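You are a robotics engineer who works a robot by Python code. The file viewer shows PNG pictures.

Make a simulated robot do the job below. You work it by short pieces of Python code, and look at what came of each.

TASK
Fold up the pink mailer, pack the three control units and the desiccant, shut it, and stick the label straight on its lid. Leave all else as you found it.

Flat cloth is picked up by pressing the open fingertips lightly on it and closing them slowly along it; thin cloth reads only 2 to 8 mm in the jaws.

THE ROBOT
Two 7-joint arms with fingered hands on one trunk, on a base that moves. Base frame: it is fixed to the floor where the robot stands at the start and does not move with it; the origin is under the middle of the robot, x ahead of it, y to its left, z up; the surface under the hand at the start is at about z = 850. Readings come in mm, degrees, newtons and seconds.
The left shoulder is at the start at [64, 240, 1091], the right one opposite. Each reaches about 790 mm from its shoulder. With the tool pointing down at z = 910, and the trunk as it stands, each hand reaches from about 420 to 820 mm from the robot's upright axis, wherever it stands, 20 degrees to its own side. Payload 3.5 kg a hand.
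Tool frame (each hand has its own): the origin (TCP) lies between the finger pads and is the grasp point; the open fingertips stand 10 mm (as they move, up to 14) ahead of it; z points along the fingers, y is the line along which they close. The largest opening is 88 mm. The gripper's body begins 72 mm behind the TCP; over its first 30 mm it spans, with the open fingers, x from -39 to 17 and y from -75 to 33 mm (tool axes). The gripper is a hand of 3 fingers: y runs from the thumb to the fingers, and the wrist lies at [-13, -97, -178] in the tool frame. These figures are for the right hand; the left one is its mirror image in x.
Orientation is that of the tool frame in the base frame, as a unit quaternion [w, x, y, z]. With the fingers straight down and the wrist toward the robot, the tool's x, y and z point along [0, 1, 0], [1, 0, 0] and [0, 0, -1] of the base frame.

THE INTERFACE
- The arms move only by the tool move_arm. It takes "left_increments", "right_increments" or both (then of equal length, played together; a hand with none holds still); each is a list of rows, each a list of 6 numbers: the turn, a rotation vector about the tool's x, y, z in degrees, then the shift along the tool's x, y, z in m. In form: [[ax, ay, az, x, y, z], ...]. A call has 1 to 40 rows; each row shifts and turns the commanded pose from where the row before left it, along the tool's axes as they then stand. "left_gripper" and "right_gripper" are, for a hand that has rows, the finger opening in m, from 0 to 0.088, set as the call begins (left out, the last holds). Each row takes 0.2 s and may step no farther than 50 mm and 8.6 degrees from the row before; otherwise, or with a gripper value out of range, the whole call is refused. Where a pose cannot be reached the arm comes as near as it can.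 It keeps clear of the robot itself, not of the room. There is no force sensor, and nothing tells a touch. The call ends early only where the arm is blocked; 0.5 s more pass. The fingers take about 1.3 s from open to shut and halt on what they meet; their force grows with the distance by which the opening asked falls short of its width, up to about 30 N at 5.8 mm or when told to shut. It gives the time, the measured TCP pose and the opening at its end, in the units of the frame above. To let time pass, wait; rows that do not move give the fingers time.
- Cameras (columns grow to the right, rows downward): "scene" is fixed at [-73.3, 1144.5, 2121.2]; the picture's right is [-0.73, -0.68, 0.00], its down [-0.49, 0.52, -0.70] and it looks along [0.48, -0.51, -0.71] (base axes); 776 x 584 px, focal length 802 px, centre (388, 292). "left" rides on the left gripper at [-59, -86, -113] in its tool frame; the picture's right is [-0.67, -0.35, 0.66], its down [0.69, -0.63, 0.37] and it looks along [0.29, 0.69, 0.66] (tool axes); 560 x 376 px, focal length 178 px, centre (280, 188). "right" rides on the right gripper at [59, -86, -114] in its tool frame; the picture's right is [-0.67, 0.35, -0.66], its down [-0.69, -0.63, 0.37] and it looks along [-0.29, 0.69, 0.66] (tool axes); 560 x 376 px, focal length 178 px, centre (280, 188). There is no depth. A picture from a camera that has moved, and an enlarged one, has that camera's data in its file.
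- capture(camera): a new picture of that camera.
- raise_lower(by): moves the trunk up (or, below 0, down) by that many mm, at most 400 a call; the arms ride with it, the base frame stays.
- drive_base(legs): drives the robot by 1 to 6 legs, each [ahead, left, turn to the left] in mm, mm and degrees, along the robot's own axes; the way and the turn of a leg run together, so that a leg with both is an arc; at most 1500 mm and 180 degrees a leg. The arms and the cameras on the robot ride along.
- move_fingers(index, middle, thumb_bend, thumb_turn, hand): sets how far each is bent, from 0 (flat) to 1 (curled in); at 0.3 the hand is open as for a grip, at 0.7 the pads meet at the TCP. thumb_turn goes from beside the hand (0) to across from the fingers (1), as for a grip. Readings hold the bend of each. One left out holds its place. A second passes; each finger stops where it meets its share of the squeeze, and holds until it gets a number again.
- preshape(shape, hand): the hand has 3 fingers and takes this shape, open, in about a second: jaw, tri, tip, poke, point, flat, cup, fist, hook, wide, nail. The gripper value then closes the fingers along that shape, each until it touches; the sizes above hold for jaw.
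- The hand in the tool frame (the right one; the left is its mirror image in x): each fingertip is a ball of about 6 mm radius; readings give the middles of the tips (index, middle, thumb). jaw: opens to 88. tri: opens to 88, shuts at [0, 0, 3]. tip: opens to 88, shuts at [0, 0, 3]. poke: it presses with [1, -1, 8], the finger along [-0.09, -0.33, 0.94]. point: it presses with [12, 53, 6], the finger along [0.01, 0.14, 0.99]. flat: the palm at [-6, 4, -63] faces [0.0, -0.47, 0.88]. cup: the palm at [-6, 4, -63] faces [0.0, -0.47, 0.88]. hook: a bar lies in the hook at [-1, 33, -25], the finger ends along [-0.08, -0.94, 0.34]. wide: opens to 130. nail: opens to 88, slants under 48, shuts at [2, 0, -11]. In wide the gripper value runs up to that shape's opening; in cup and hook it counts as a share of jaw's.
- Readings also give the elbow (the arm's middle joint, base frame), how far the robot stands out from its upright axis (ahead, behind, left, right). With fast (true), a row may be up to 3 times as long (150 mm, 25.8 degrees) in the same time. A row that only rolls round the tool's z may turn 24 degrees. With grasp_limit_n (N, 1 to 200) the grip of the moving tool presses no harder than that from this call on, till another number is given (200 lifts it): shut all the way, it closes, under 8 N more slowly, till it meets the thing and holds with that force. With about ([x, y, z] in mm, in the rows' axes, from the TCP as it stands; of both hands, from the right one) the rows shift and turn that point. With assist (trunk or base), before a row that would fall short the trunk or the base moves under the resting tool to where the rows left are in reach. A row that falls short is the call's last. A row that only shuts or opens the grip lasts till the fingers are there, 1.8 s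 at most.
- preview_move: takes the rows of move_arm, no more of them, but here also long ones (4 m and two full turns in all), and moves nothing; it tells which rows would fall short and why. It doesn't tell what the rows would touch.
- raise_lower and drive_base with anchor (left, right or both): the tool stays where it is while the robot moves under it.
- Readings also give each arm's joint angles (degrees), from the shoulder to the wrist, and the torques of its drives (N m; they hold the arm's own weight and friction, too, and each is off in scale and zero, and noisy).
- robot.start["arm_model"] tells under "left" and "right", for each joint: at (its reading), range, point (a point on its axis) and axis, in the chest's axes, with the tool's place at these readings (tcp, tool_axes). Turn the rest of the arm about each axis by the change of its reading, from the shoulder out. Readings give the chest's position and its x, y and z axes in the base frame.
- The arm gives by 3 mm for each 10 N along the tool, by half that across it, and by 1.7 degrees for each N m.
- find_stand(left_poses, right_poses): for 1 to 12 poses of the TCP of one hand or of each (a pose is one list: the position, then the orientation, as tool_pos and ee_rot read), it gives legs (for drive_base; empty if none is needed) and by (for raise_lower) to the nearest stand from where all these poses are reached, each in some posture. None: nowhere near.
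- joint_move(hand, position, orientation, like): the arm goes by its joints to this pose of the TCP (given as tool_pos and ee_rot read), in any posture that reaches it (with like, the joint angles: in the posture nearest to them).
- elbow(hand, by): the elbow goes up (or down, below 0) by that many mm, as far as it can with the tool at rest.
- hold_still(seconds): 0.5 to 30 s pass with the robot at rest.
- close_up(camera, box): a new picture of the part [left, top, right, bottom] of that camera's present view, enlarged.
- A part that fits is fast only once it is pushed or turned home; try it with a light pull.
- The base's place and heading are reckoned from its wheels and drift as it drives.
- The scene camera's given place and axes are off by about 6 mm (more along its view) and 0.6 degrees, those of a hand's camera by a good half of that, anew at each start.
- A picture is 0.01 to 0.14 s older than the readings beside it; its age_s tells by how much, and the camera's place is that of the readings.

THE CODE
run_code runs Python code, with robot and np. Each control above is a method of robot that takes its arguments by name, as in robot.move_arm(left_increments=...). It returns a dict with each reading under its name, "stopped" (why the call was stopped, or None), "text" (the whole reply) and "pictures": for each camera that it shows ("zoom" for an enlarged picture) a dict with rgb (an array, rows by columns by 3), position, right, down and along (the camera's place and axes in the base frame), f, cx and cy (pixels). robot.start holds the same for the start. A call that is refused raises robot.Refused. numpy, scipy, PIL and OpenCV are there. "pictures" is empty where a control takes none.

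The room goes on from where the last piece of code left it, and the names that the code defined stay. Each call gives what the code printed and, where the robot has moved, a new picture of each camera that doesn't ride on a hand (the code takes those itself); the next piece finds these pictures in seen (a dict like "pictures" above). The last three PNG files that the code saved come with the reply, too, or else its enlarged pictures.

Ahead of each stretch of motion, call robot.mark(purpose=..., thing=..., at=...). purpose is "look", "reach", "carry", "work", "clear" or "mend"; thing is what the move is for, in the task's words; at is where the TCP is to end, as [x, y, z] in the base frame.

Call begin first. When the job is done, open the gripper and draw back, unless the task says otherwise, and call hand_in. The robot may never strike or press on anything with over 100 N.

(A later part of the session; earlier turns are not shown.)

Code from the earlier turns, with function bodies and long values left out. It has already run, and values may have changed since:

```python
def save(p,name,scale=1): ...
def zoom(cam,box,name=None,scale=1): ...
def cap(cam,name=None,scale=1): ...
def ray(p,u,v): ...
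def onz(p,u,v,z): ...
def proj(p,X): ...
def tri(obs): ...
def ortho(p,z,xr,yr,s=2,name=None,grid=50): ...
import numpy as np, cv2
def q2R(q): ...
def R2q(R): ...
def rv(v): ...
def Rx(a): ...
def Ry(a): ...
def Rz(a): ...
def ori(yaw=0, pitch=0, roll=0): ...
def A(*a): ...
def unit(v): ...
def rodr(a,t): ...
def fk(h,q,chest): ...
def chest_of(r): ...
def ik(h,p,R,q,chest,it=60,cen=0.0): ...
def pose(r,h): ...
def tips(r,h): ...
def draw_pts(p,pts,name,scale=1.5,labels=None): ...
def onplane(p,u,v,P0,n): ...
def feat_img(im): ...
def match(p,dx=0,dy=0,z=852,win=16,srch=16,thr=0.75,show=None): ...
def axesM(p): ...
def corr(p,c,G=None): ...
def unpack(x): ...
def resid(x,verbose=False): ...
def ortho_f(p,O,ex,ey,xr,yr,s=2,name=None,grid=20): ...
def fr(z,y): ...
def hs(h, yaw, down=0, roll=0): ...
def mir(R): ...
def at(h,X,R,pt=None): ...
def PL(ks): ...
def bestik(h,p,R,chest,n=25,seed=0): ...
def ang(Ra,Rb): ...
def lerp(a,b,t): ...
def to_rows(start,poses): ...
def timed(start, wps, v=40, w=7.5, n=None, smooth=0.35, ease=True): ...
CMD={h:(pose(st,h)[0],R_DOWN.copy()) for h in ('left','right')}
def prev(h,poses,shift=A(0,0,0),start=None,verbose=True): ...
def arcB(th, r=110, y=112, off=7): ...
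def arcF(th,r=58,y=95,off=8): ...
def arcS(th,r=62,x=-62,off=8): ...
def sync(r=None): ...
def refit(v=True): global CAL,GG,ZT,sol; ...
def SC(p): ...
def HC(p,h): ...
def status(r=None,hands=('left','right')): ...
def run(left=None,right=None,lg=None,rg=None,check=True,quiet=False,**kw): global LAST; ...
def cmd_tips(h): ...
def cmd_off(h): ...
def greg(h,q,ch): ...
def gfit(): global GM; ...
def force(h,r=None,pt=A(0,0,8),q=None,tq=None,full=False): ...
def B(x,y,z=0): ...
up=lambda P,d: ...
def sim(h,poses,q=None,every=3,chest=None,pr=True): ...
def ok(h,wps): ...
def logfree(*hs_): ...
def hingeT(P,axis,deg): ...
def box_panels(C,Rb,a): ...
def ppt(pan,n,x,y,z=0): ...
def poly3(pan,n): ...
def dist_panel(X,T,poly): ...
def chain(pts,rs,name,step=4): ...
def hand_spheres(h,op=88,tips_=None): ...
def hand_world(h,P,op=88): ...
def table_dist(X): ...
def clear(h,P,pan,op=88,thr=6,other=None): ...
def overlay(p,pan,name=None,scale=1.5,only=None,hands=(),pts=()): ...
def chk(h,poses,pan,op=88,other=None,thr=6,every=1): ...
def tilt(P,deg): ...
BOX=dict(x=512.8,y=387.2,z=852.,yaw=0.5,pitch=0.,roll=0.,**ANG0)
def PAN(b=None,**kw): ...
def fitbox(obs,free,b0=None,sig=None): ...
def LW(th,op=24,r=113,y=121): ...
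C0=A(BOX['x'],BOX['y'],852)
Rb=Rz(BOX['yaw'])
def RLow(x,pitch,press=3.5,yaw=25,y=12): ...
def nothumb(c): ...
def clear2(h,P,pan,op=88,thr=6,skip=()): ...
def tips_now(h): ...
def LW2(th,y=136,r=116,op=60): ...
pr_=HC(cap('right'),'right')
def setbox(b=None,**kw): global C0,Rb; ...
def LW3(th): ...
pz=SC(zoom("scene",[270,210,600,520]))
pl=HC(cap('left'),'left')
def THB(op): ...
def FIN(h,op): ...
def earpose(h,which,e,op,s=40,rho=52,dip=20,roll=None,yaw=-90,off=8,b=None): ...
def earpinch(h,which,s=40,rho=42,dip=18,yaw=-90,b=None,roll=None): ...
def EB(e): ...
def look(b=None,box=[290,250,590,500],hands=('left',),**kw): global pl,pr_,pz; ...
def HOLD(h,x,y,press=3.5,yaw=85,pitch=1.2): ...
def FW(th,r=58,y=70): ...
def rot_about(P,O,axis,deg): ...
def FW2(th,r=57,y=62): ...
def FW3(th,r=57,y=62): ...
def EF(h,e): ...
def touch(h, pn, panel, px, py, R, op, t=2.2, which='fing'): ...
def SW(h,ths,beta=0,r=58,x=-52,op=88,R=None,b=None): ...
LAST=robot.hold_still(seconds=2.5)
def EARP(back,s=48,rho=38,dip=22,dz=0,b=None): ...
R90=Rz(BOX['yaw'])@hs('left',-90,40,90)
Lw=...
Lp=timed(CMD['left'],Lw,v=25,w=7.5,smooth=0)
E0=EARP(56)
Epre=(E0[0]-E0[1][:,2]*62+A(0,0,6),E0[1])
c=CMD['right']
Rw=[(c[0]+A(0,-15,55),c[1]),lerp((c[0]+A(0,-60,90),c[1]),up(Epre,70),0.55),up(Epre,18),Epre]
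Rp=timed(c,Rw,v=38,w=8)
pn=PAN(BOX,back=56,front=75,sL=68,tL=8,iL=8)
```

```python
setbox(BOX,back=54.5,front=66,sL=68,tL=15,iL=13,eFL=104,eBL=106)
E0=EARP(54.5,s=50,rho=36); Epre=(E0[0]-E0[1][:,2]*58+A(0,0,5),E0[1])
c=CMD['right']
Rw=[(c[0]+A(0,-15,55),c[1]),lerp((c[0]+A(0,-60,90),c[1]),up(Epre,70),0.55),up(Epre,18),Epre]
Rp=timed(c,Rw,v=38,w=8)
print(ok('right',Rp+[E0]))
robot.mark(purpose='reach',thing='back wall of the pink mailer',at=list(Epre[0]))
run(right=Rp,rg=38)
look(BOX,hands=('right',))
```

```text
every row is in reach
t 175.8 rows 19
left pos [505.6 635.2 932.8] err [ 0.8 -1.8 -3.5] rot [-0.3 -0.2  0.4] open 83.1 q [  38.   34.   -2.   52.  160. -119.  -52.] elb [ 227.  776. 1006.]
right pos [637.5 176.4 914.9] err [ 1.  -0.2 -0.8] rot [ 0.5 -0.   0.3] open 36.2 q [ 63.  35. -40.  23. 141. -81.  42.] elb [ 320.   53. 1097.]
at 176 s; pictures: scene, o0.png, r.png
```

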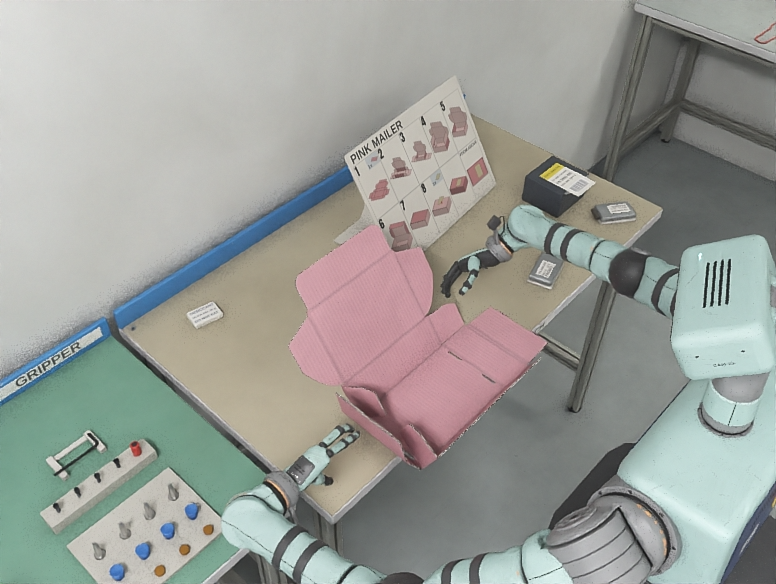

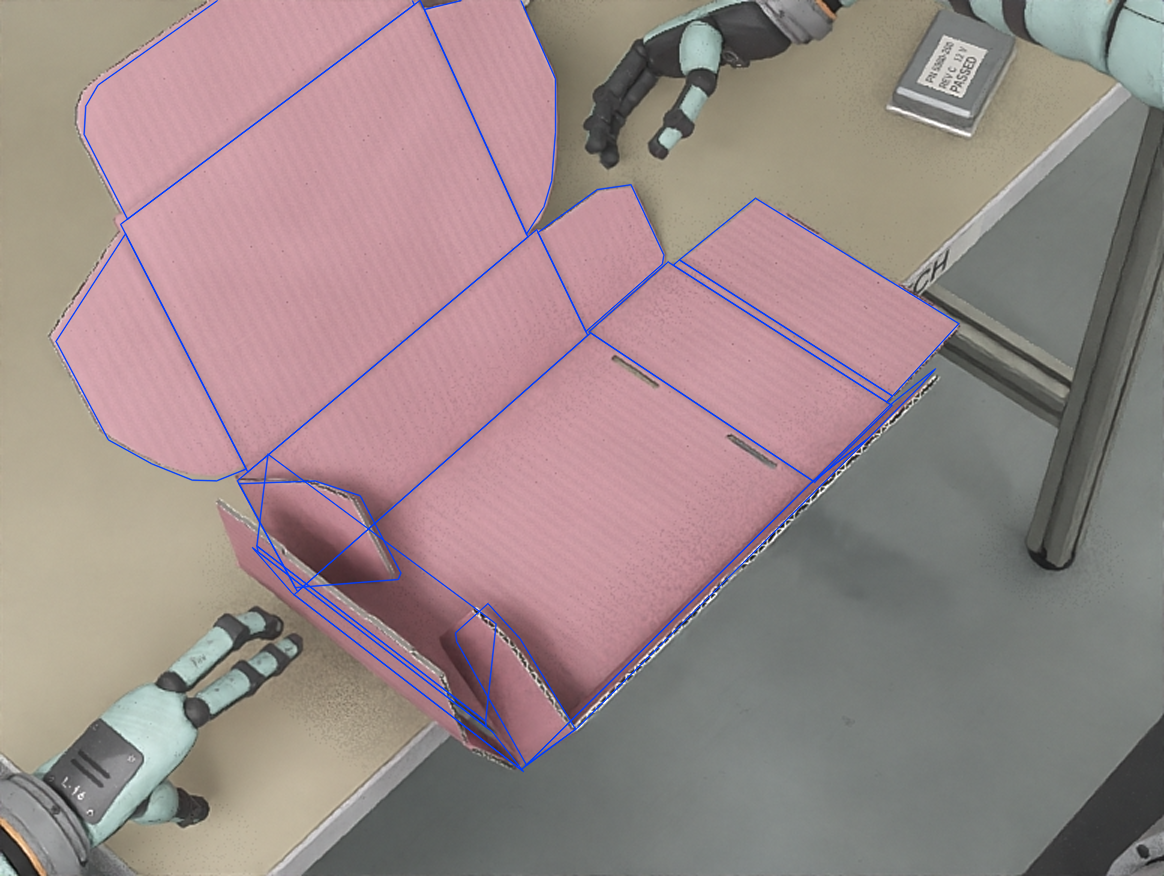

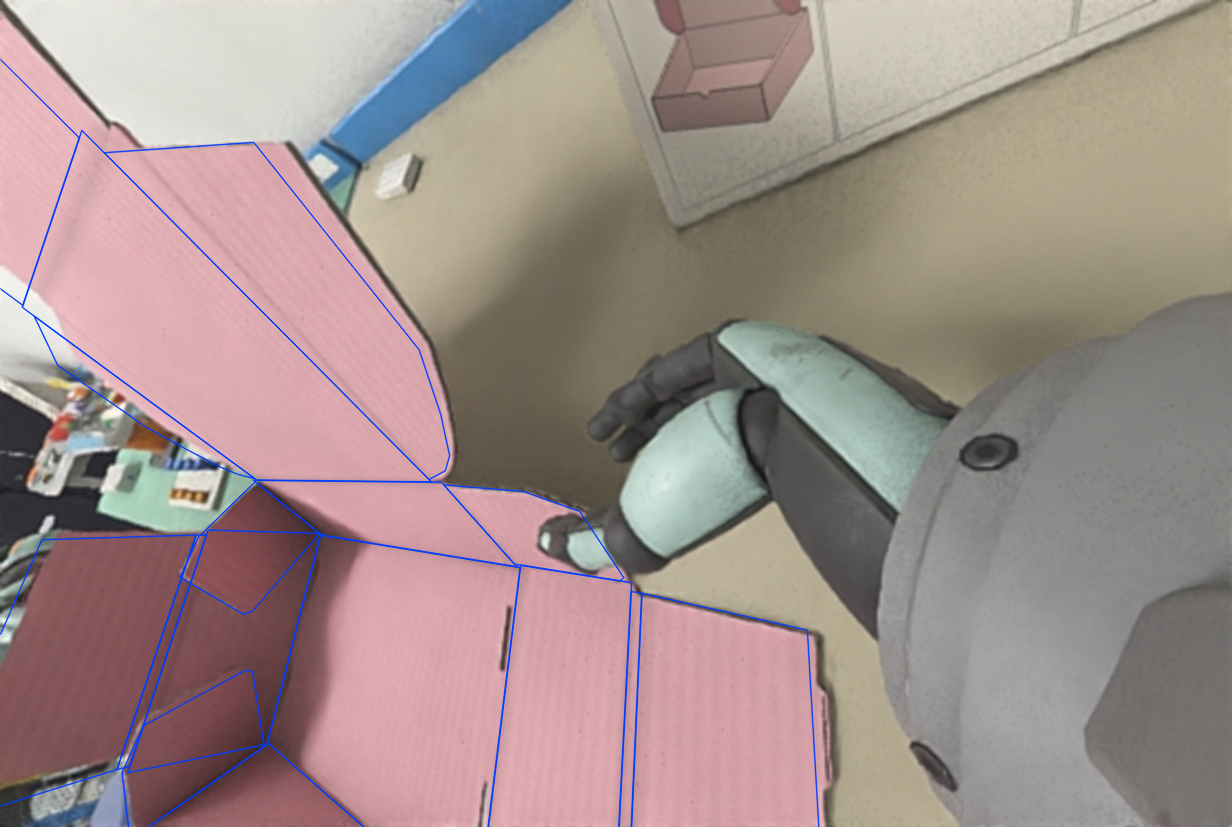

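```python
robot.mark(purpose='reach',thing='back wall of the pink mailer',at=list(E0[0]))
run(right=timed(CMD['right'],[E0],v=22,w=8),quiet=True)
run(right=[E0]*3,rg=0,grasp_limit_n=22)
robot.mark(purpose='work',thing='back wall of the pink mailer',at=list(EARP(91,s=50,rho=36)[0]))
run(right=[EARP(bk,s=50,rho=36,dz=-0.8) for bk in (60,67,74,81,87,91)])
print(force('right'))
setbox(BOX,lid=-1,sL=60,tL=12,iL=10)
look(BOX,hands=('left','right'),back=90)
```

```text
t 179.5 rows 3
left pos [505.4 635.3 932.8] err [ 0.6 -1.7 -3.5] rot [-0.3 -0.2  0.4] open 83.1 q [  38.   34.   -2.   52.  160. -119.  -52.] elb [ 227.  776. 1006.]
right pos [624.1 230.2 894. ] err [1.7 0.2 1. ] rot [ 0.1 -0.2  0.2] open 0.0 q [ 57.  36. -42.  41. 134. -69.  48.] elb [ 301.   40. 1068.]
t 181.1 rows 6
left pos [505.4 635.1 932.9] err [ 0.6 -1.9 -3.4] rot [-0.2 -0.2  0.4] open 83.1 q [  38.   34.   -2.   52.  160. -119.  -52.] elb [ 230.  779. 1008.]
right pos [593.2 230.1 902.3] err [ 1.2  1.  -0. ] rot [-0.  -0.1 -0.1] open 0.0 q [ 35.  38. -26.  69. 126. -43.  11.] elb [ 217.   -4. 1000.]
[1.9 1.1 0.5]
at 181 s; pictures: scene, o0.png, l.png, r.png
```

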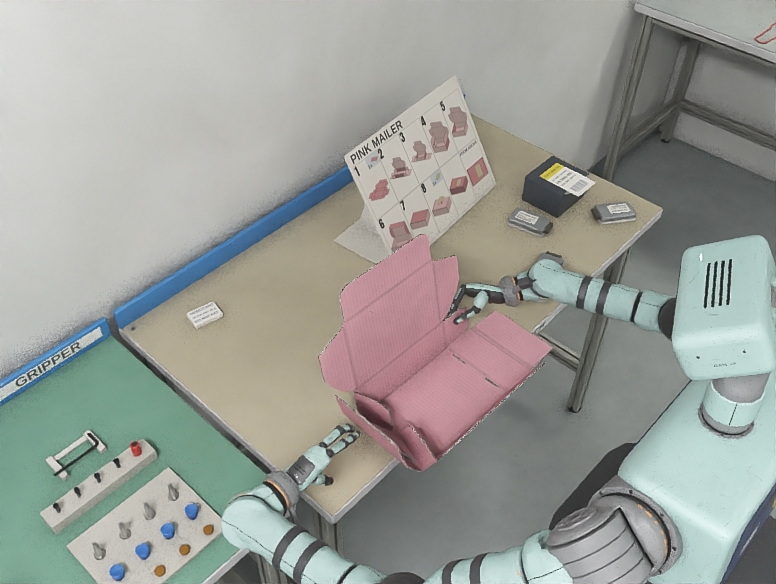

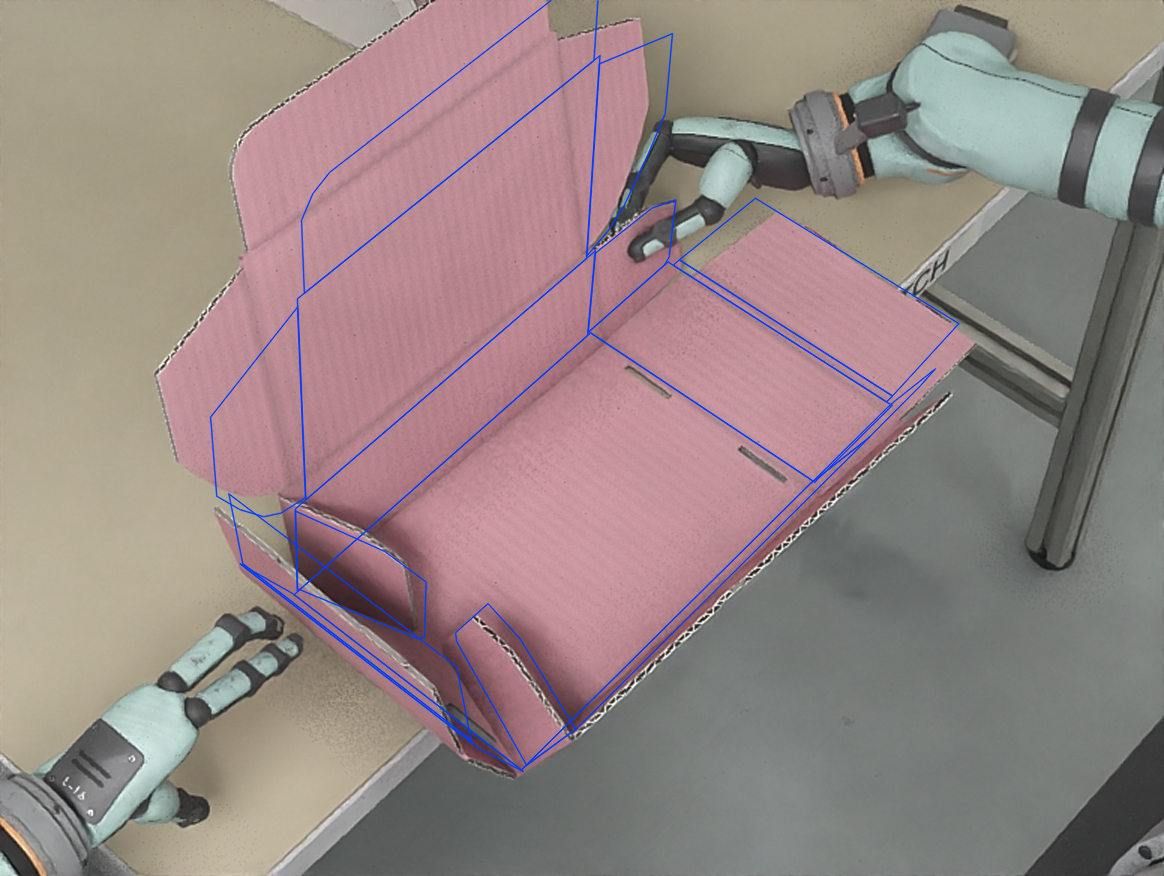

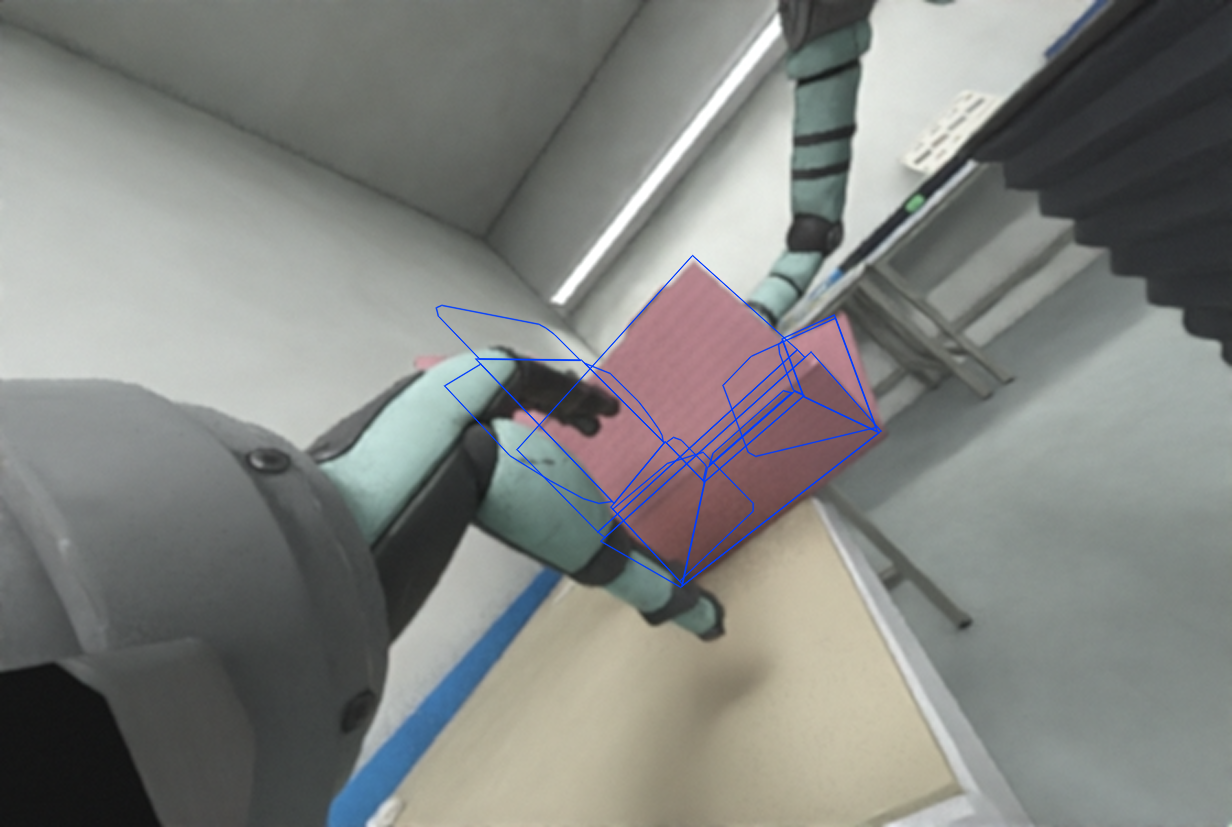

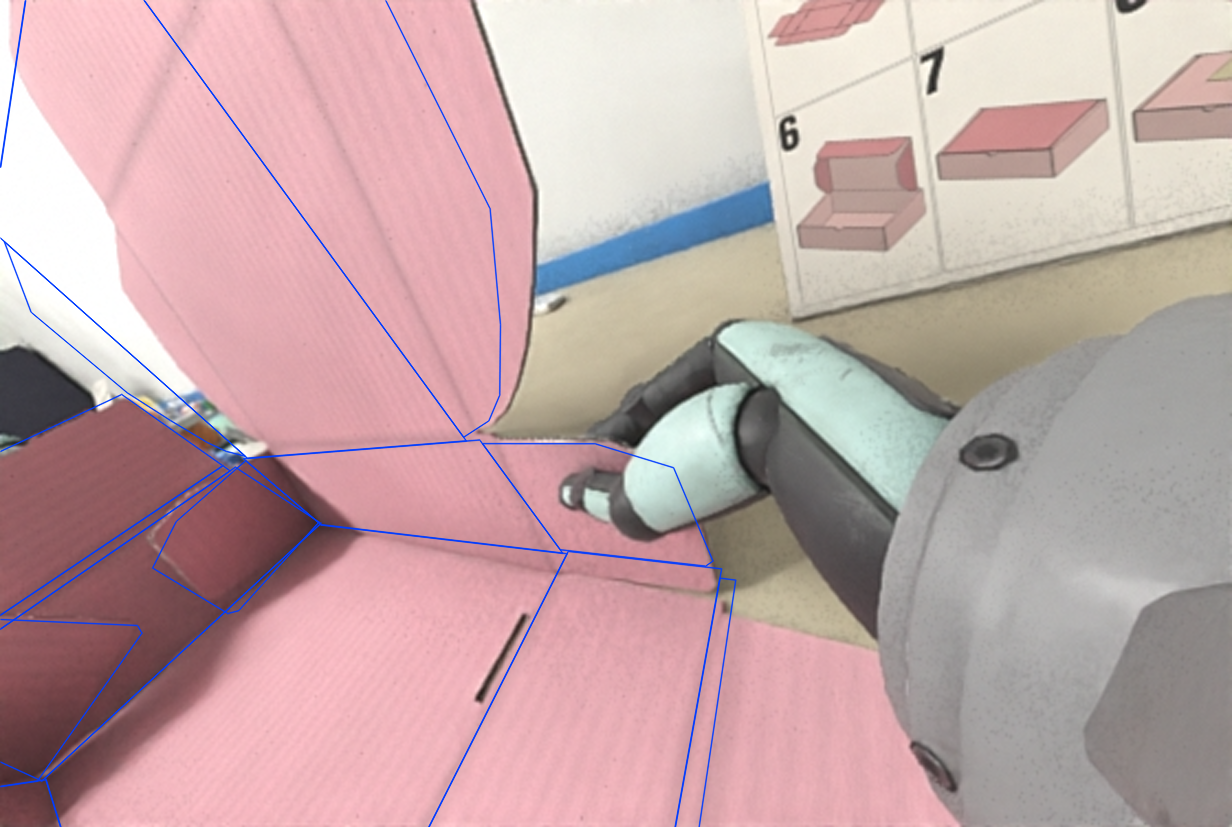

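```python
obs=[(pz,1.5,[('iR',-76,-283,975,345),('iR',76,-283,775,213),('front',-156.5,125.3,572,738),('back',156.5,125.3,281,497),('lid',316,117.3,243,257),('lid',316,-117.3,556,34),('floor',-81.7,128,516,775),('floor',58,-122,627,368),('floor',28,-122,670,396),('floor',-28,-122,740,449),('floor',-58,-122,785,480),('iL',76,283,215,511),('eFL',-139,202.5,474,618)]),
     (pr_,2.2,[('floor',81.7,-128,565,572),('floor',58,-122,526,615),('floor',28,-122,479,700),('back',156.5,-125.3,478,436)]),
     (pl,2.2,[('iL',-76,283,694,263),('front',-156.5,125.3,845,314),('floor',-81.7,128,886,434),('sL',-83,204,815,356)])]
b=fitbox(obs,['x','y','z','yaw','pitch','roll','front','back','lid','sL','tL','eFL'],{**BOX,'back':80},sig={'z':3,'pitch':3,'roll':3})
overlay(pz,PAN(b),'o0.png'); overlay(pr_,PAN(b),'r.png',2.2)
print(tips(LAST,'right'), LAST['right_fingers'] if 'right_fingers' in LAST else [k for k in LAST if 'right' in k])
```

```text
{'x': 500.6, 'y': 392.5, 'z': 851.0, 'yaw': -0.5, 'pitch': 0.4, 'roll': 0.1, 'front': 65.0, 'back': 80.5, 'lid': -2.8, 'sL': 58.3, 'tL': 6.5, 'eFL': 97.2} res [ 0.1 -0.9  0.6 -1.2  0.3  1.   0.7 -0.3 -0.3  1.1  0.3 -1.5 -0.1  1.2  0.6  0.2 -1.9  0.2  0.6  0.6 -1.8 -0.3 -0.9 -1.   0.2  0.4 -2.3  0.4 -0.8  2.3  1.7 -2.1  4.3
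  1.4  0.2 -4.2 -1.9 -0.2 -1.3  0.9  0.5  0. ]
[[595.7 235.2 906.2]
 [594.3 229.8 894.5]
 [586.2 232.3 901.6]] ['right_tool_pos', 'right_ee_rot', 'right_opening', 'right_shape', 'right_bend', 'right_fingertips', 'right_joint angles', 'right_joint torques', 'right_elbow', "right joints allow a turn about the tool's z of"]
at 181 s; pictures: o0.png, r.png
```

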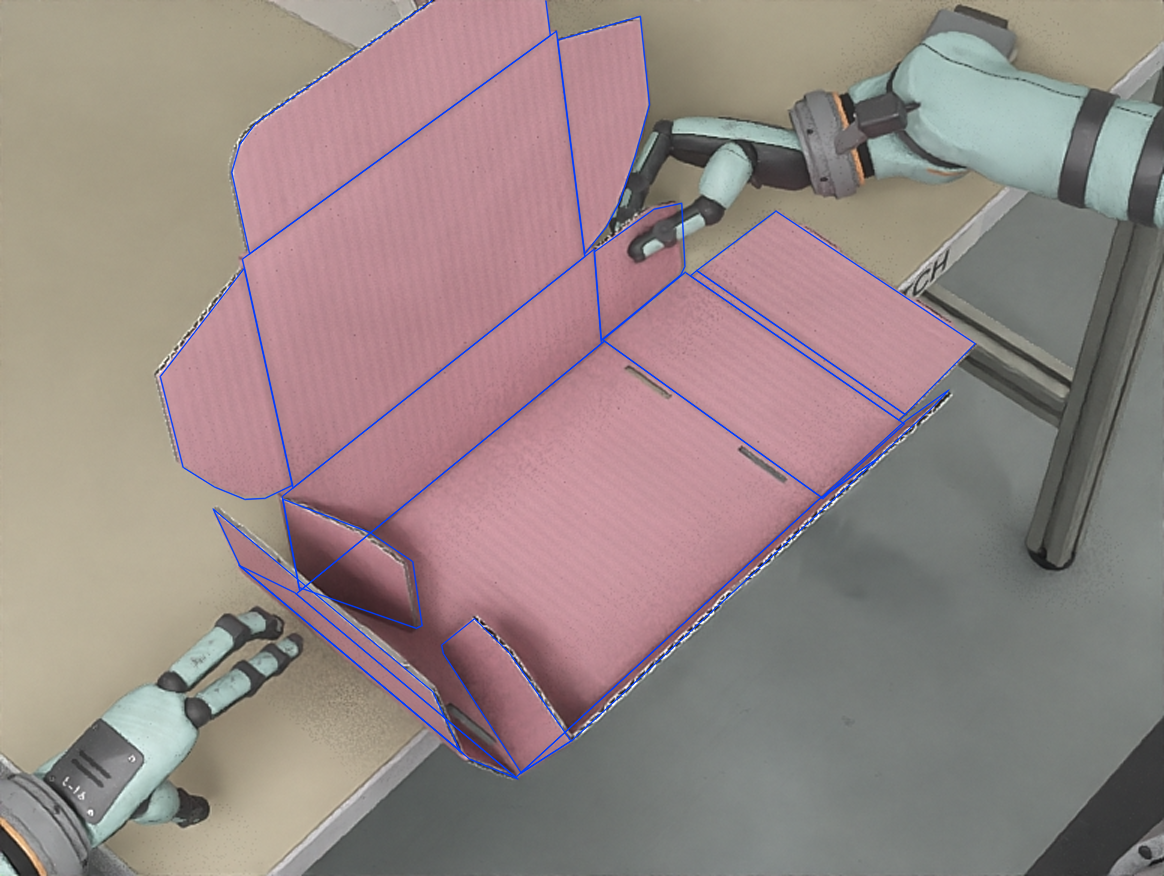

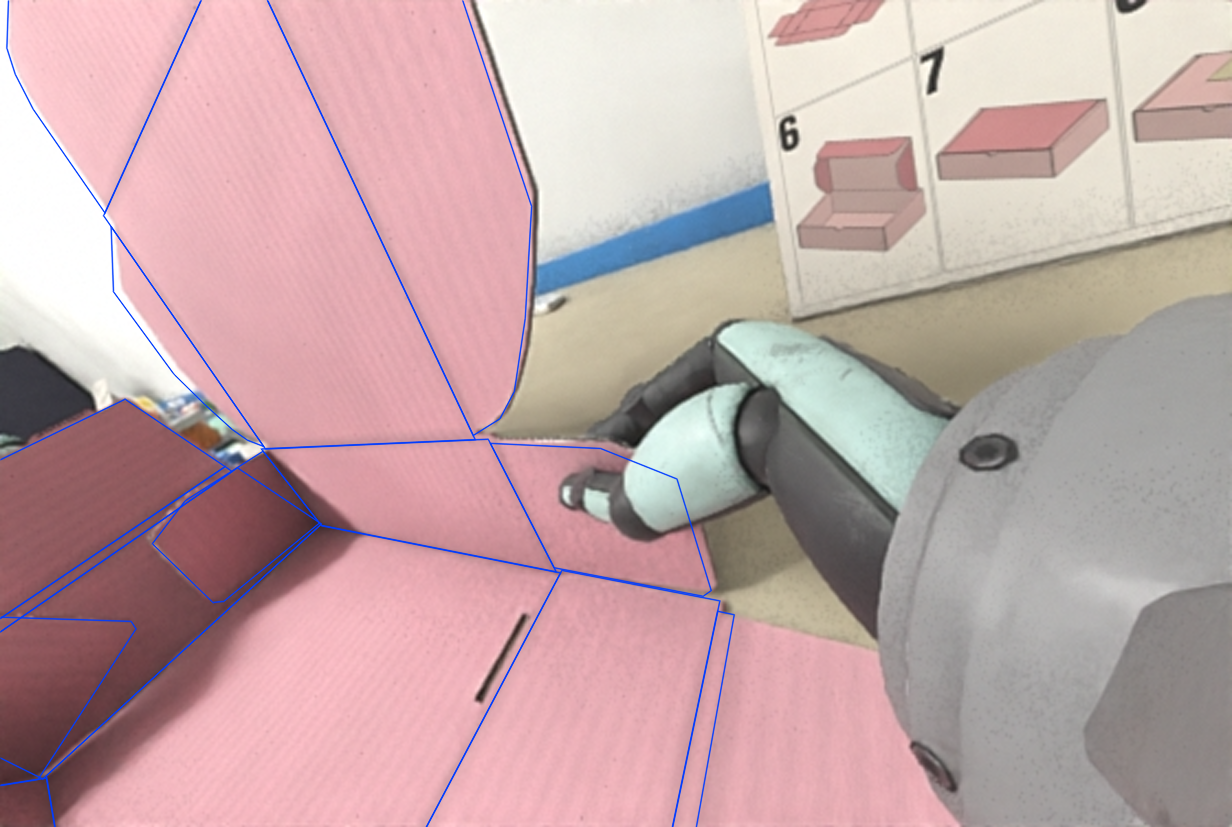

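```python
setbox(b,z=852.,pitch=0.,roll=0.,tL=8,iL=9,eBL=101)
P=pose(LAST,'left'); print(((tips(LAST,'left')-P[0])@P[1]).round(1))
def toB(X): return Rb.T@(np.array(X)-C0)
def TF(h,ths,beta,r,T,op,zx=0.15,b=None,Fx=None,t=2.2):
    # fingertips on the inner wall at distance r from its crease, thumb tip at T (box frame, given for the left side)
    b=b or BOX; pn=PAN(b,sL=ths,tL=beta/2,iL=beta/2); n=Rb.T@(-pn['iL'][0][:3,2])
    F=toB(ppt(pn,'iL',0,210+r,-t))+n*7; T=np.array(T,float); d=op+12.5
    if Fx is None: F[0]=T[0]+np.sqrt(max(d*d-((F-T)[1:]**2).sum(),0))
    else: F[0]=Fx
    u=unit(F-T); e1=unit(np.cross(u,A(1,0,0))); e1*=np.sign(e1@(-n)) ; e2=unit(A(1,0,0)-u*u[0])
    k=np.clip(zx/e2[0],-.9,.9); z=e1*np.sqrt(1-k*k)+e2*k
    if h=='right': m=A(1,-1,1); z,u,F=z*m,u*m,F*m
    R=Rb@fr(z,u); return at(h,B(*F),R,FIN(h,op)),F
K=[(56,14,56,(-130,160,52),86),(70,18,56,(-130,140,56),86),(86,24,56,(-128,120,58),86),(90,36,56,(-124,112,58),86),(90,50,56,(-118,108,60),86),
   (90,58,56,(-91,104,62),62),(90,75,56,(-91,110,56),62),(90,95,56,(-91,116,47),62),(90,115,56,(-91,116,45),62)]
Ps=[]
for k in K:
    P,F=TF('left',*k); Ps.append(P); fw=65 if k[3][0]<-100 else 90
    print(k[:2],'F',F.round(),'z',P[1][:,2].round(2),'wrist',toB(P[0]+P[1]@A(13,-97,-178)).round(),clear2('left',P,PAN(BOX,back=90,front=fw,sL=k[0],tL=k[1]/2,iL=k[1]/2),op=k[4],thr=5))
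_=sim('left',timed(CMD['left'],Ps,v=22,w=7.5,smooth=0),every=3)
```

```text
[[ -5.7  49.7   1.6]
 [  9.4  49.5   3.4]
 [  0.4 -50.9   0.5]]
(56, 14) F [-69. 201. 118.] z [ 0.1 -0.9  0.4] wrist [-178.  301.  -63.] ['iL:idx2 2', 'iL:mid2 2']
(70, 18) F [-74. 166. 133.] z [ 0.1 -1.   0.2] wrist [-175.  302.  -28.] ['iL:idx2 3', 'iL:mid2 2']
(86, 24) F [-70. 122. 138.] z [ 0.1 -1.  -0.1] wrist [-174.  300.   29.] ['iL:idx2 2', 'iL:mid2 2']
(90, 36) F [-60. 101. 132.] z [ 0.1 -0.9 -0.3] wrist [-174.  293.   65.] ['front:thb1 3', 'eFL:thb1 5', 'iL:idx2 3', 'iL:mid2 1']
(90, 50) F [-46.  88. 124.] z [ 0.1 -0.9 -0.4] wrist [-173.  283.  101.] ['front:thb2 -2', 'eFL:thb2 2', 'iL:idx2 3', 'iL:mid2 0']
(90, 58) F [-48.  82. 119.] z [ 0.1 -0.9 -0.5] wrist [-144.  285.   93.] ['front:thb2 4', 'sL:thb1 5', 'iL:idx2 3', 'iL:mid2 0']
(90, 75) F [-48.  73. 104.] z [ 0.1 -0.7 -0.7] wrist [-144.  274.  138.] ['front:thb2 4', 'sL:thb1 5', 'iL:idx2 3', 'iL:mid2 0']
(90, 95) F [-49.  67.  84.] z [ 0.1 -0.5 -0.8] wrist [-143.  255.  168.] ['front:thb2 4', 'sL:thb1 5', 'iL:idx2 3', 'iL:mid2 0']
(90, 115) F [-37.  68.  64.] z [ 0.1 -0.2 -1. ] wrist [-154.  201.  204.] ['front:thb2 3', 'iL:idx2 4', 'iL:mid2 -1']
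0 [  38.   29.    9.   51.  157. -127.  -44.] elb [232. 756. 997.] 
3 [  32.   14.   30.   55.  159. -137.  -24.] elb [206. 702. 953.] 
6 [  26.    1.   41.   62.  160. -134.  -12.] elb [169. 645. 924.] 
9 [  19.  -13.   47.   71.  159. -125.   -6.] elb [126. 579. 911.] 
12 [  10.  -14.   34.   84.  152. -111.  -17.] elb [ 82. 570. 904.] 
15 [  3.  -5.  17.  99. 132. -89. -24.] elb [ 53. 611. 896.] 
18 [  4.   4.   7. 108. 110. -74. -17.] elb [ 57. 652. 896.] 
21 [  8.  11.   2. 108. 104. -75. -20.] elb [ 83. 685. 903.] 
24 [ 12.  18.  -7. 116.  83. -77.  -6.] elb [103. 717. 915.] 
27 [ 16.  20. -16. 121.  62. -86.  18.] elb [127. 719. 922.]
at 181 s; pictures: none, as the robot has not moved
```

```python
c=CMD['right']; O=c[0]+c[1]@A(0,0,3)
RH2=rot_about(c,O,Rb@A(0,-1,0),19); RH2=(RH2[0]+A(-6,0,-1.0),RH2[1])
K=[(50,12,58,(-95,262,58),88,0.12,None,-52),(60,16,58,(-100,235,60),88,0.12,None,-56),(72,19,58,(-110,195,64),88,0.12,None,-56),(84,24,58,(-122,155,68),88,0.12,None,-56),(90,33,58,(-126,128,66),88,0.12,None,-56),(90,44,58,(-126,114,62),88,0.12,None,-56)]
Ps=[]
for k in K:
    P,F=TF('left',*k); Ps.append(P)
    print(k[:2],'F',F.round(),'T',toB(P[0]+P[1]@THB(88)).round(),'z',P[1][:,2].round(2),'wrist',toB(P[0]+P[1]@A(13,-97,-178)).round(),clear2('left',P,PAN(BOX,back=90,sL=k[0],tL=k[1]/2,iL=k[1]/2),op=88,thr=5))
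Lp=timed(CMD['left'],[(Ps[0][0],Ps[0][1],30)]+Ps[1:],v=20,w=7.5,smooth=0); Rp=timed(c,[RH2],v=20,w=5)
print(len(Lp),len(Rp)); _=sim('left',Lp,every=3); _=sim('right',Rp)
print(clear2('right',RH2,PAN(BOX,back=91),op=3,thr=12))
```

```text
(50, 12) F [-52. 216. 110.] T [-107.  272.   47.] z [ 0.1 -0.7 -0.7] wrist [-142.  429.  143.] ['iL:idx2 -1']
(60, 16) F [-56. 191. 125.] T [-107.  240.   54.] z [ 0.1 -0.8 -0.6] wrist [-140.  409.  125.] ['iL:idx2 -1', 'iL:mid2 5']
(72, 19) F [-56. 161. 136.] T [-114.  196.   62.] z [ 0.1 -0.9 -0.5] wrist [-151.  373.  112.] ['iL:idx2 -0', 'iL:mid2 4']
(84, 24) F [-56. 126. 140.] T [-123.  155.   70.] z [ 0.1 -0.9 -0.5] wrist [-165.  331.  114.] ['iL:idx2 1', 'iL:mid2 3']
(90, 33) F [-56. 102. 135.] T [-127.  128.   68.] z [ 0.1 -0.9 -0.5] wrist [-171.  304.  110.] ['iL:idx2 2', 'iL:mid2 2']
(90, 44) F [-56.  92. 130.] T [-128.  114.   63.] z [ 0.1 -0.9 -0.4] wrist [-173.  292.   99.] ['iL:idx2 3', 'iL:mid2 1']
13 5
0 [  34.   32.    4.   58.  154. -118.  -46.] elb [214. 772. 993.] 
3 [ 13.  31.  11.  91. 135. -94. -32.] elb [110. 784. 947.] 
6 [  8.  21.  14.  99. 132. -90. -26.] elb [ 83. 745. 921.] 
9 [  4.  14.  10. 107. 122. -79. -19.] elb [ 62. 705. 905.] 
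12 [  2.   9.   4. 109. 114. -70. -17.] elb [ 47. 679. 899.] 
0 [ 34.  35. -23.  68. 124. -45.   9.] elb [216.   5. 991.] 
3 [ 28.  24.  -6.  68. 121. -53.  -8.] elb [196.  46. 955.] 
4 [ 28.  21.  -2.  67. 120. -55. -11.] elb [194.  56. 950.] 
['eBR:idx2 4', 'eBR:mid2 8', 'eBR:thb2 -4']
at 181 s; pictures: none, as the robot has not moved
```

```python
robot.mark(purpose='work',thing='left side wall of the pink mailer',at=list(Lp[-1][0]))
run(Lp,Rp)
print(force('left'),force('right'))
look(BOX,hands=('left','right'),back=90,sL=91,tL=19,iL=19)
```

```text
t 184.2 rows 13
left pos [408.5 496.4 948.6] err [-0.1 -2.3 -1.8] rot [-0.3 -0.3  0.4] open 82.2 q [  1.  14.  -0. 109. 116. -63. -21.] elb [ 45. 700. 903.]
right pos [585.4 229.1 902.8] err [-0.3 -0.   1.5] rot [ 0.1 -0.3 -0.1] open 0.0 q [ 29.  28. -12.  68. 131. -48. -17.] elb [198.  32. 964.]
[-0.1  1.3  1.6] [-0.1 -0.7  4.7]
at 184 s; pictures: scene, o0.png, l.png, r.png
```

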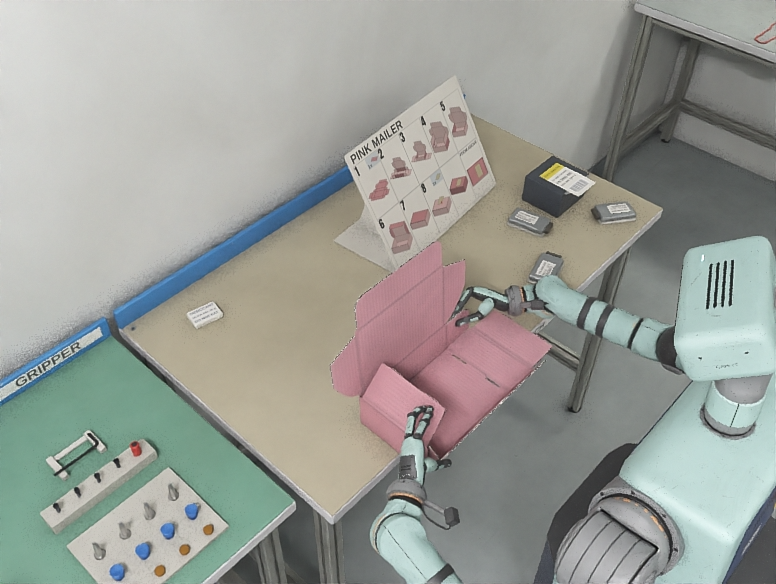

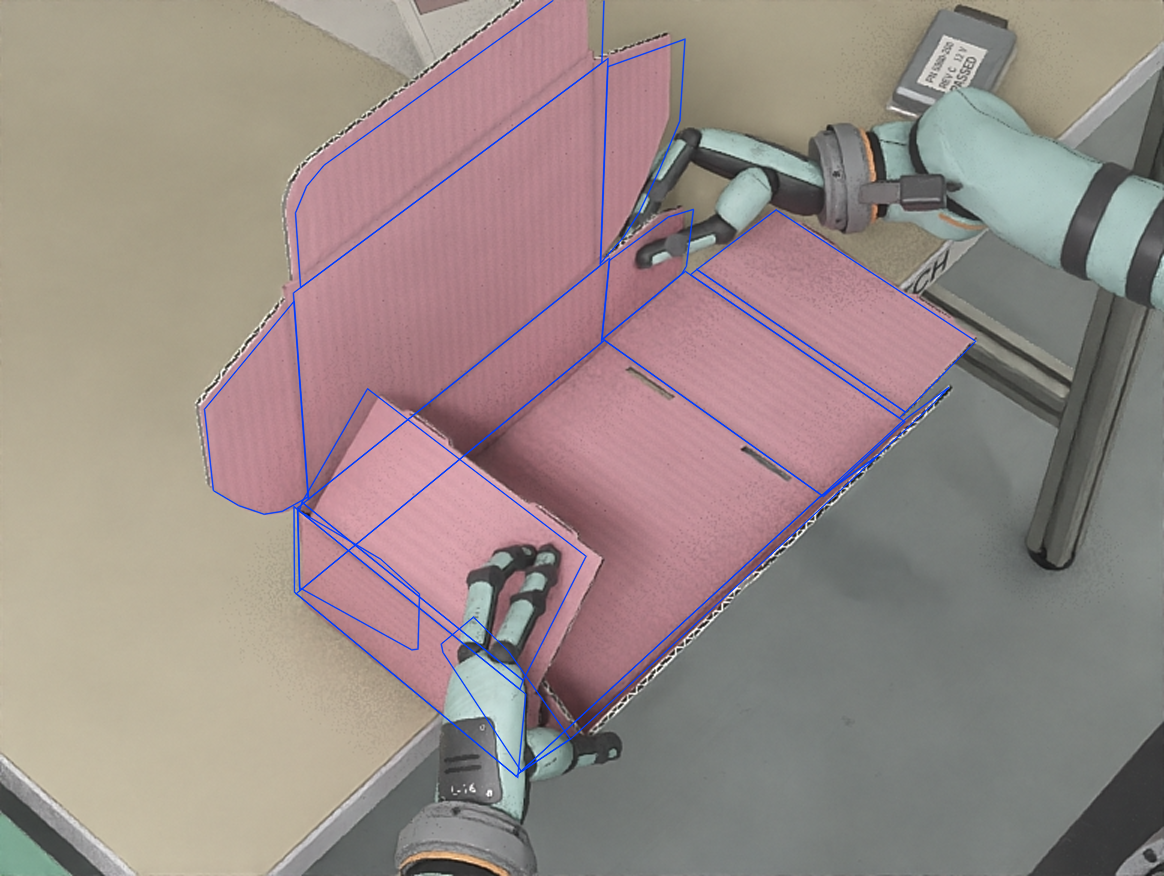

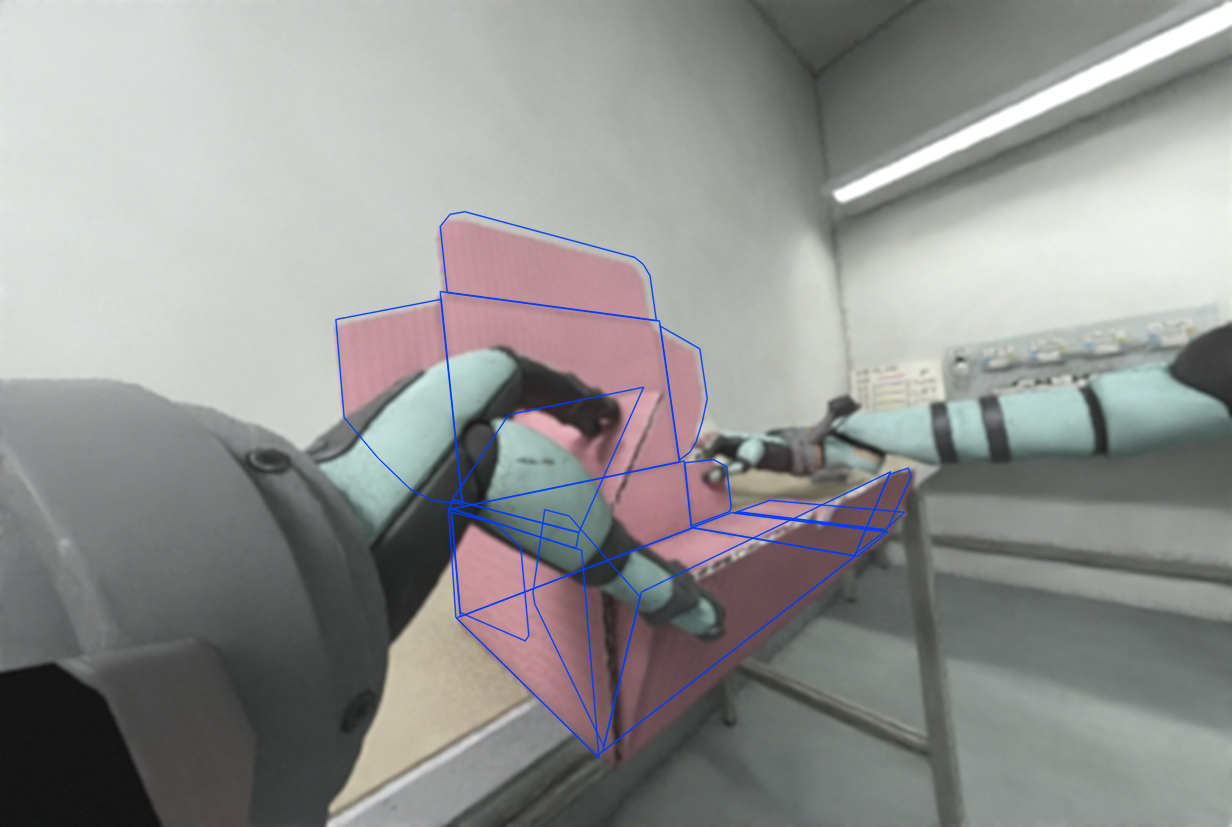

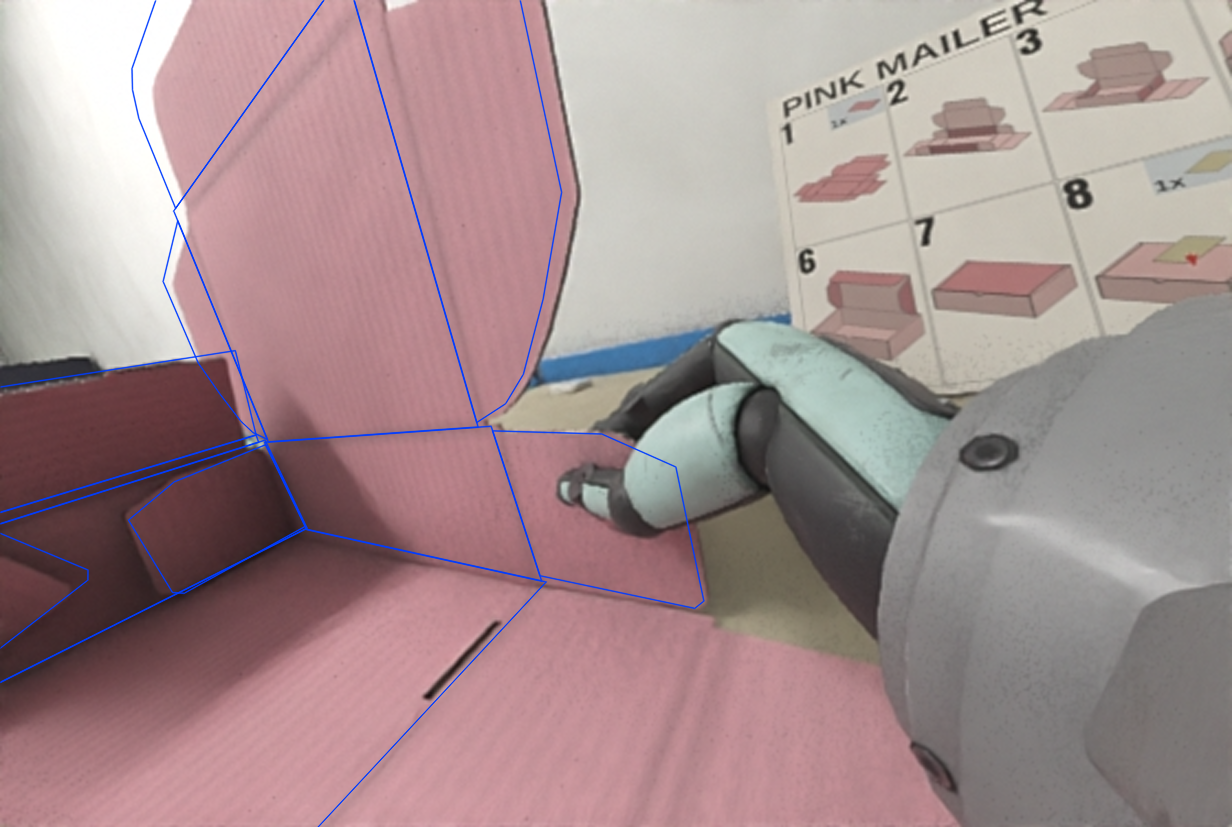

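```python
obs=[(pz,1.5,[('iR',-76,-283,975,343),('iR',76,-283,777,212),('lid',316,117.3,284,286),('lid',316,-117.3,592,53),('floor',58,-122,629,369),('floor',28,-122,673,397),('floor',-28,-122,743,449),('floor',-58,-122,789,479),('iL',76,283,379,397),('iL',-76,283,602,560),('floor',81.7,128,300,597)]),
     (pr_,2.2,[('floor',58,-122,498,622),('floor',28,-122,426,697),('back',156.5,-125.3,494,428),('back',156.5,125.3,268,443),('iL',76,283,226,357),('eBL',139,202.5,127,517),('eFL',-139,202.5,70,588)]),
     (pl,2.2,[('iL',-76,283,661,394),('floor',-81.7,128,616,764)])]
b=fitbox(obs,['x','y','yaw','back','lid','sL','tL','eFL','eBL','front'],{**BOX,'back':88,'sL':92,'tL':20,'iL':20},sig={'front':4})
setbox(b)
K=[(91,50,57,(-108,108,62),64,0.14,None,-54),(91,58,57,(-93,105,62),64,0.15,None,None),(91,67,57,(-90,107,60),64,0.15,None,None),(91,76,57,(-89,110,57),64,0.15,None,None)]
Ps=[]
for k in K:
    P,F=TF('left',*k); Ps.append(P)
    print(k[:2],'F',F.round(),'T',toB(P[0]+P[1]@THB(64)).round(),'z',P[1][:,2].round(2),'rot',round(ang(CMD['left'][1],P[1])),clear2('left',P,PAN(BOX,front=90,sL=k[0],tL=k[1]/2,iL=k[1]/2),op=64,thr=5))
print(toB(tips(LAST,'left')[0]).round(),toB(tips(LAST,'left')[2]).round())
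```

```text
{'x': 496.0, 'y': 391.6, 'yaw': 0.3, 'back': 86.2, 'lid': -1.8, 'sL': 90.2, 'tL': 22.7, 'eFL': 137.6, 'eBL': 58.3, 'front': 104.0} res [  2.3  -1.7  -0.   -0.9  -0.5   0.5   0.6  -1.2   1.8   0.6  -1.    0.3   2.2   0.6  -0.5  -0.    0.1  -0.7  -0.5   0.5   2.3   1.9  -2.2   1.2   1.1  -1.9   0.3  -1.4
  -5.7   0.1   1.7   0.1  -0.6 -16.2  -0.   -0.1  -0.3  -0.7  -2.1  -0.7]
(91, 50) F [-54.  86. 124.] T [-104.  106.   70.] z [ 0.1 -0.9 -0.4] rot 6 ['iL:idx2 3', 'iL:mid2 1']
(91, 58) F [-48.  80. 118.] T [-95. 105.  63.] z [ 0.1 -0.8 -0.5] rot 11 ['iL:idx2 3', 'iL:mid2 1']
(91, 67) F [-43.  74. 111.] T [-92. 107.  61.] z [ 0.1 -0.8 -0.6] rot 17 ['front:thb2 3', 'sL:thb1 4', 'iL:idx2 3', 'iL:mid2 1']
(91, 76) F [-43.  69. 102.] T [-91. 109.  58.] z [ 0.1 -0.7 -0.7] rot 26 ['front:thb2 2', 'eFL:thb1 4', 'sL:thb1 3', 'iL:idx2 3', 'iL:mid2 1']
[-56.  91. 132.] [-122.  116.   61.]
at 184 s; pictures: none, as the robot has not moved
```

```python
obs[1]=(pr_,2.2,obs[1][2][:5])
b=fitbox(obs,['x','y','yaw','back','lid','sL','tL'],{**BOX,'back':88,'sL':92,'tL':20,'iL':20,'front':64,'eFL':100,'eBL':100})
setbox(b)
Ps=[TF('left',*k)[0] for k in K]
Lp=timed(CMD['left'],Ps,v=10,w=5,smooth=0); print(len(Lp))
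robot.mark(purpose='work',thing='left side wall of the pink mailer',at=list(Lp[-1][0]))
run(Lp,lg=64)
print(force('left'),force('right'), [toB(t).round() for t in tips(LAST,'left')])
look(BOX,hands=('left','right'),front=88,sL=91,tL=35,iL=35)
```

```text
{'x': 495.7, 'y': 391.8, 'yaw': 0.3, 'back': 83.7, 'lid': 1.8, 'sL': 90.3, 'tL': 22.5} res [ 2.2 -1.7 -0.2 -0.8 -0.5  0.9  0.5 -1.1  1.7  0.8 -1.   0.5  2.2  0.8 -0.4  0.1  0.2 -0.4 -0.3  0.7  2.4  2.4 -2.5  1.3  0.8 -1.8  2.5 -2.2 -1.1 -1.   0.8  0.1 -0.1
 -0.8 -1.8 -0.3]
7
t 186.1 rows 7
left pos [427.2 480.4 934.4] err [-0.2 -1.7 -0.5] rot [-0.1 -0.6  0.5] open 32.0 q [  8.  19.  -6. 114.  92. -66. -12.] elb [ 86. 722. 914.]
right pos [586.3 228.4 904.2] err [ 0.6 -0.7  2.9] rot [ 0.2 -0.3 -0.3] open 0.0 q [ 29.  28. -12.  68. 131. -48. -17.] elb [198.  32. 964.]
[-1.8  2.3  4. ] [ 1.3 -0.8  4.9] [array([-59.,  72.,  94.]), array([-45.,  78.,  93.]), array([-81.,  97.,  69.])]
at 186 s; pictures: scene, o0.png, l.png, r.png
```

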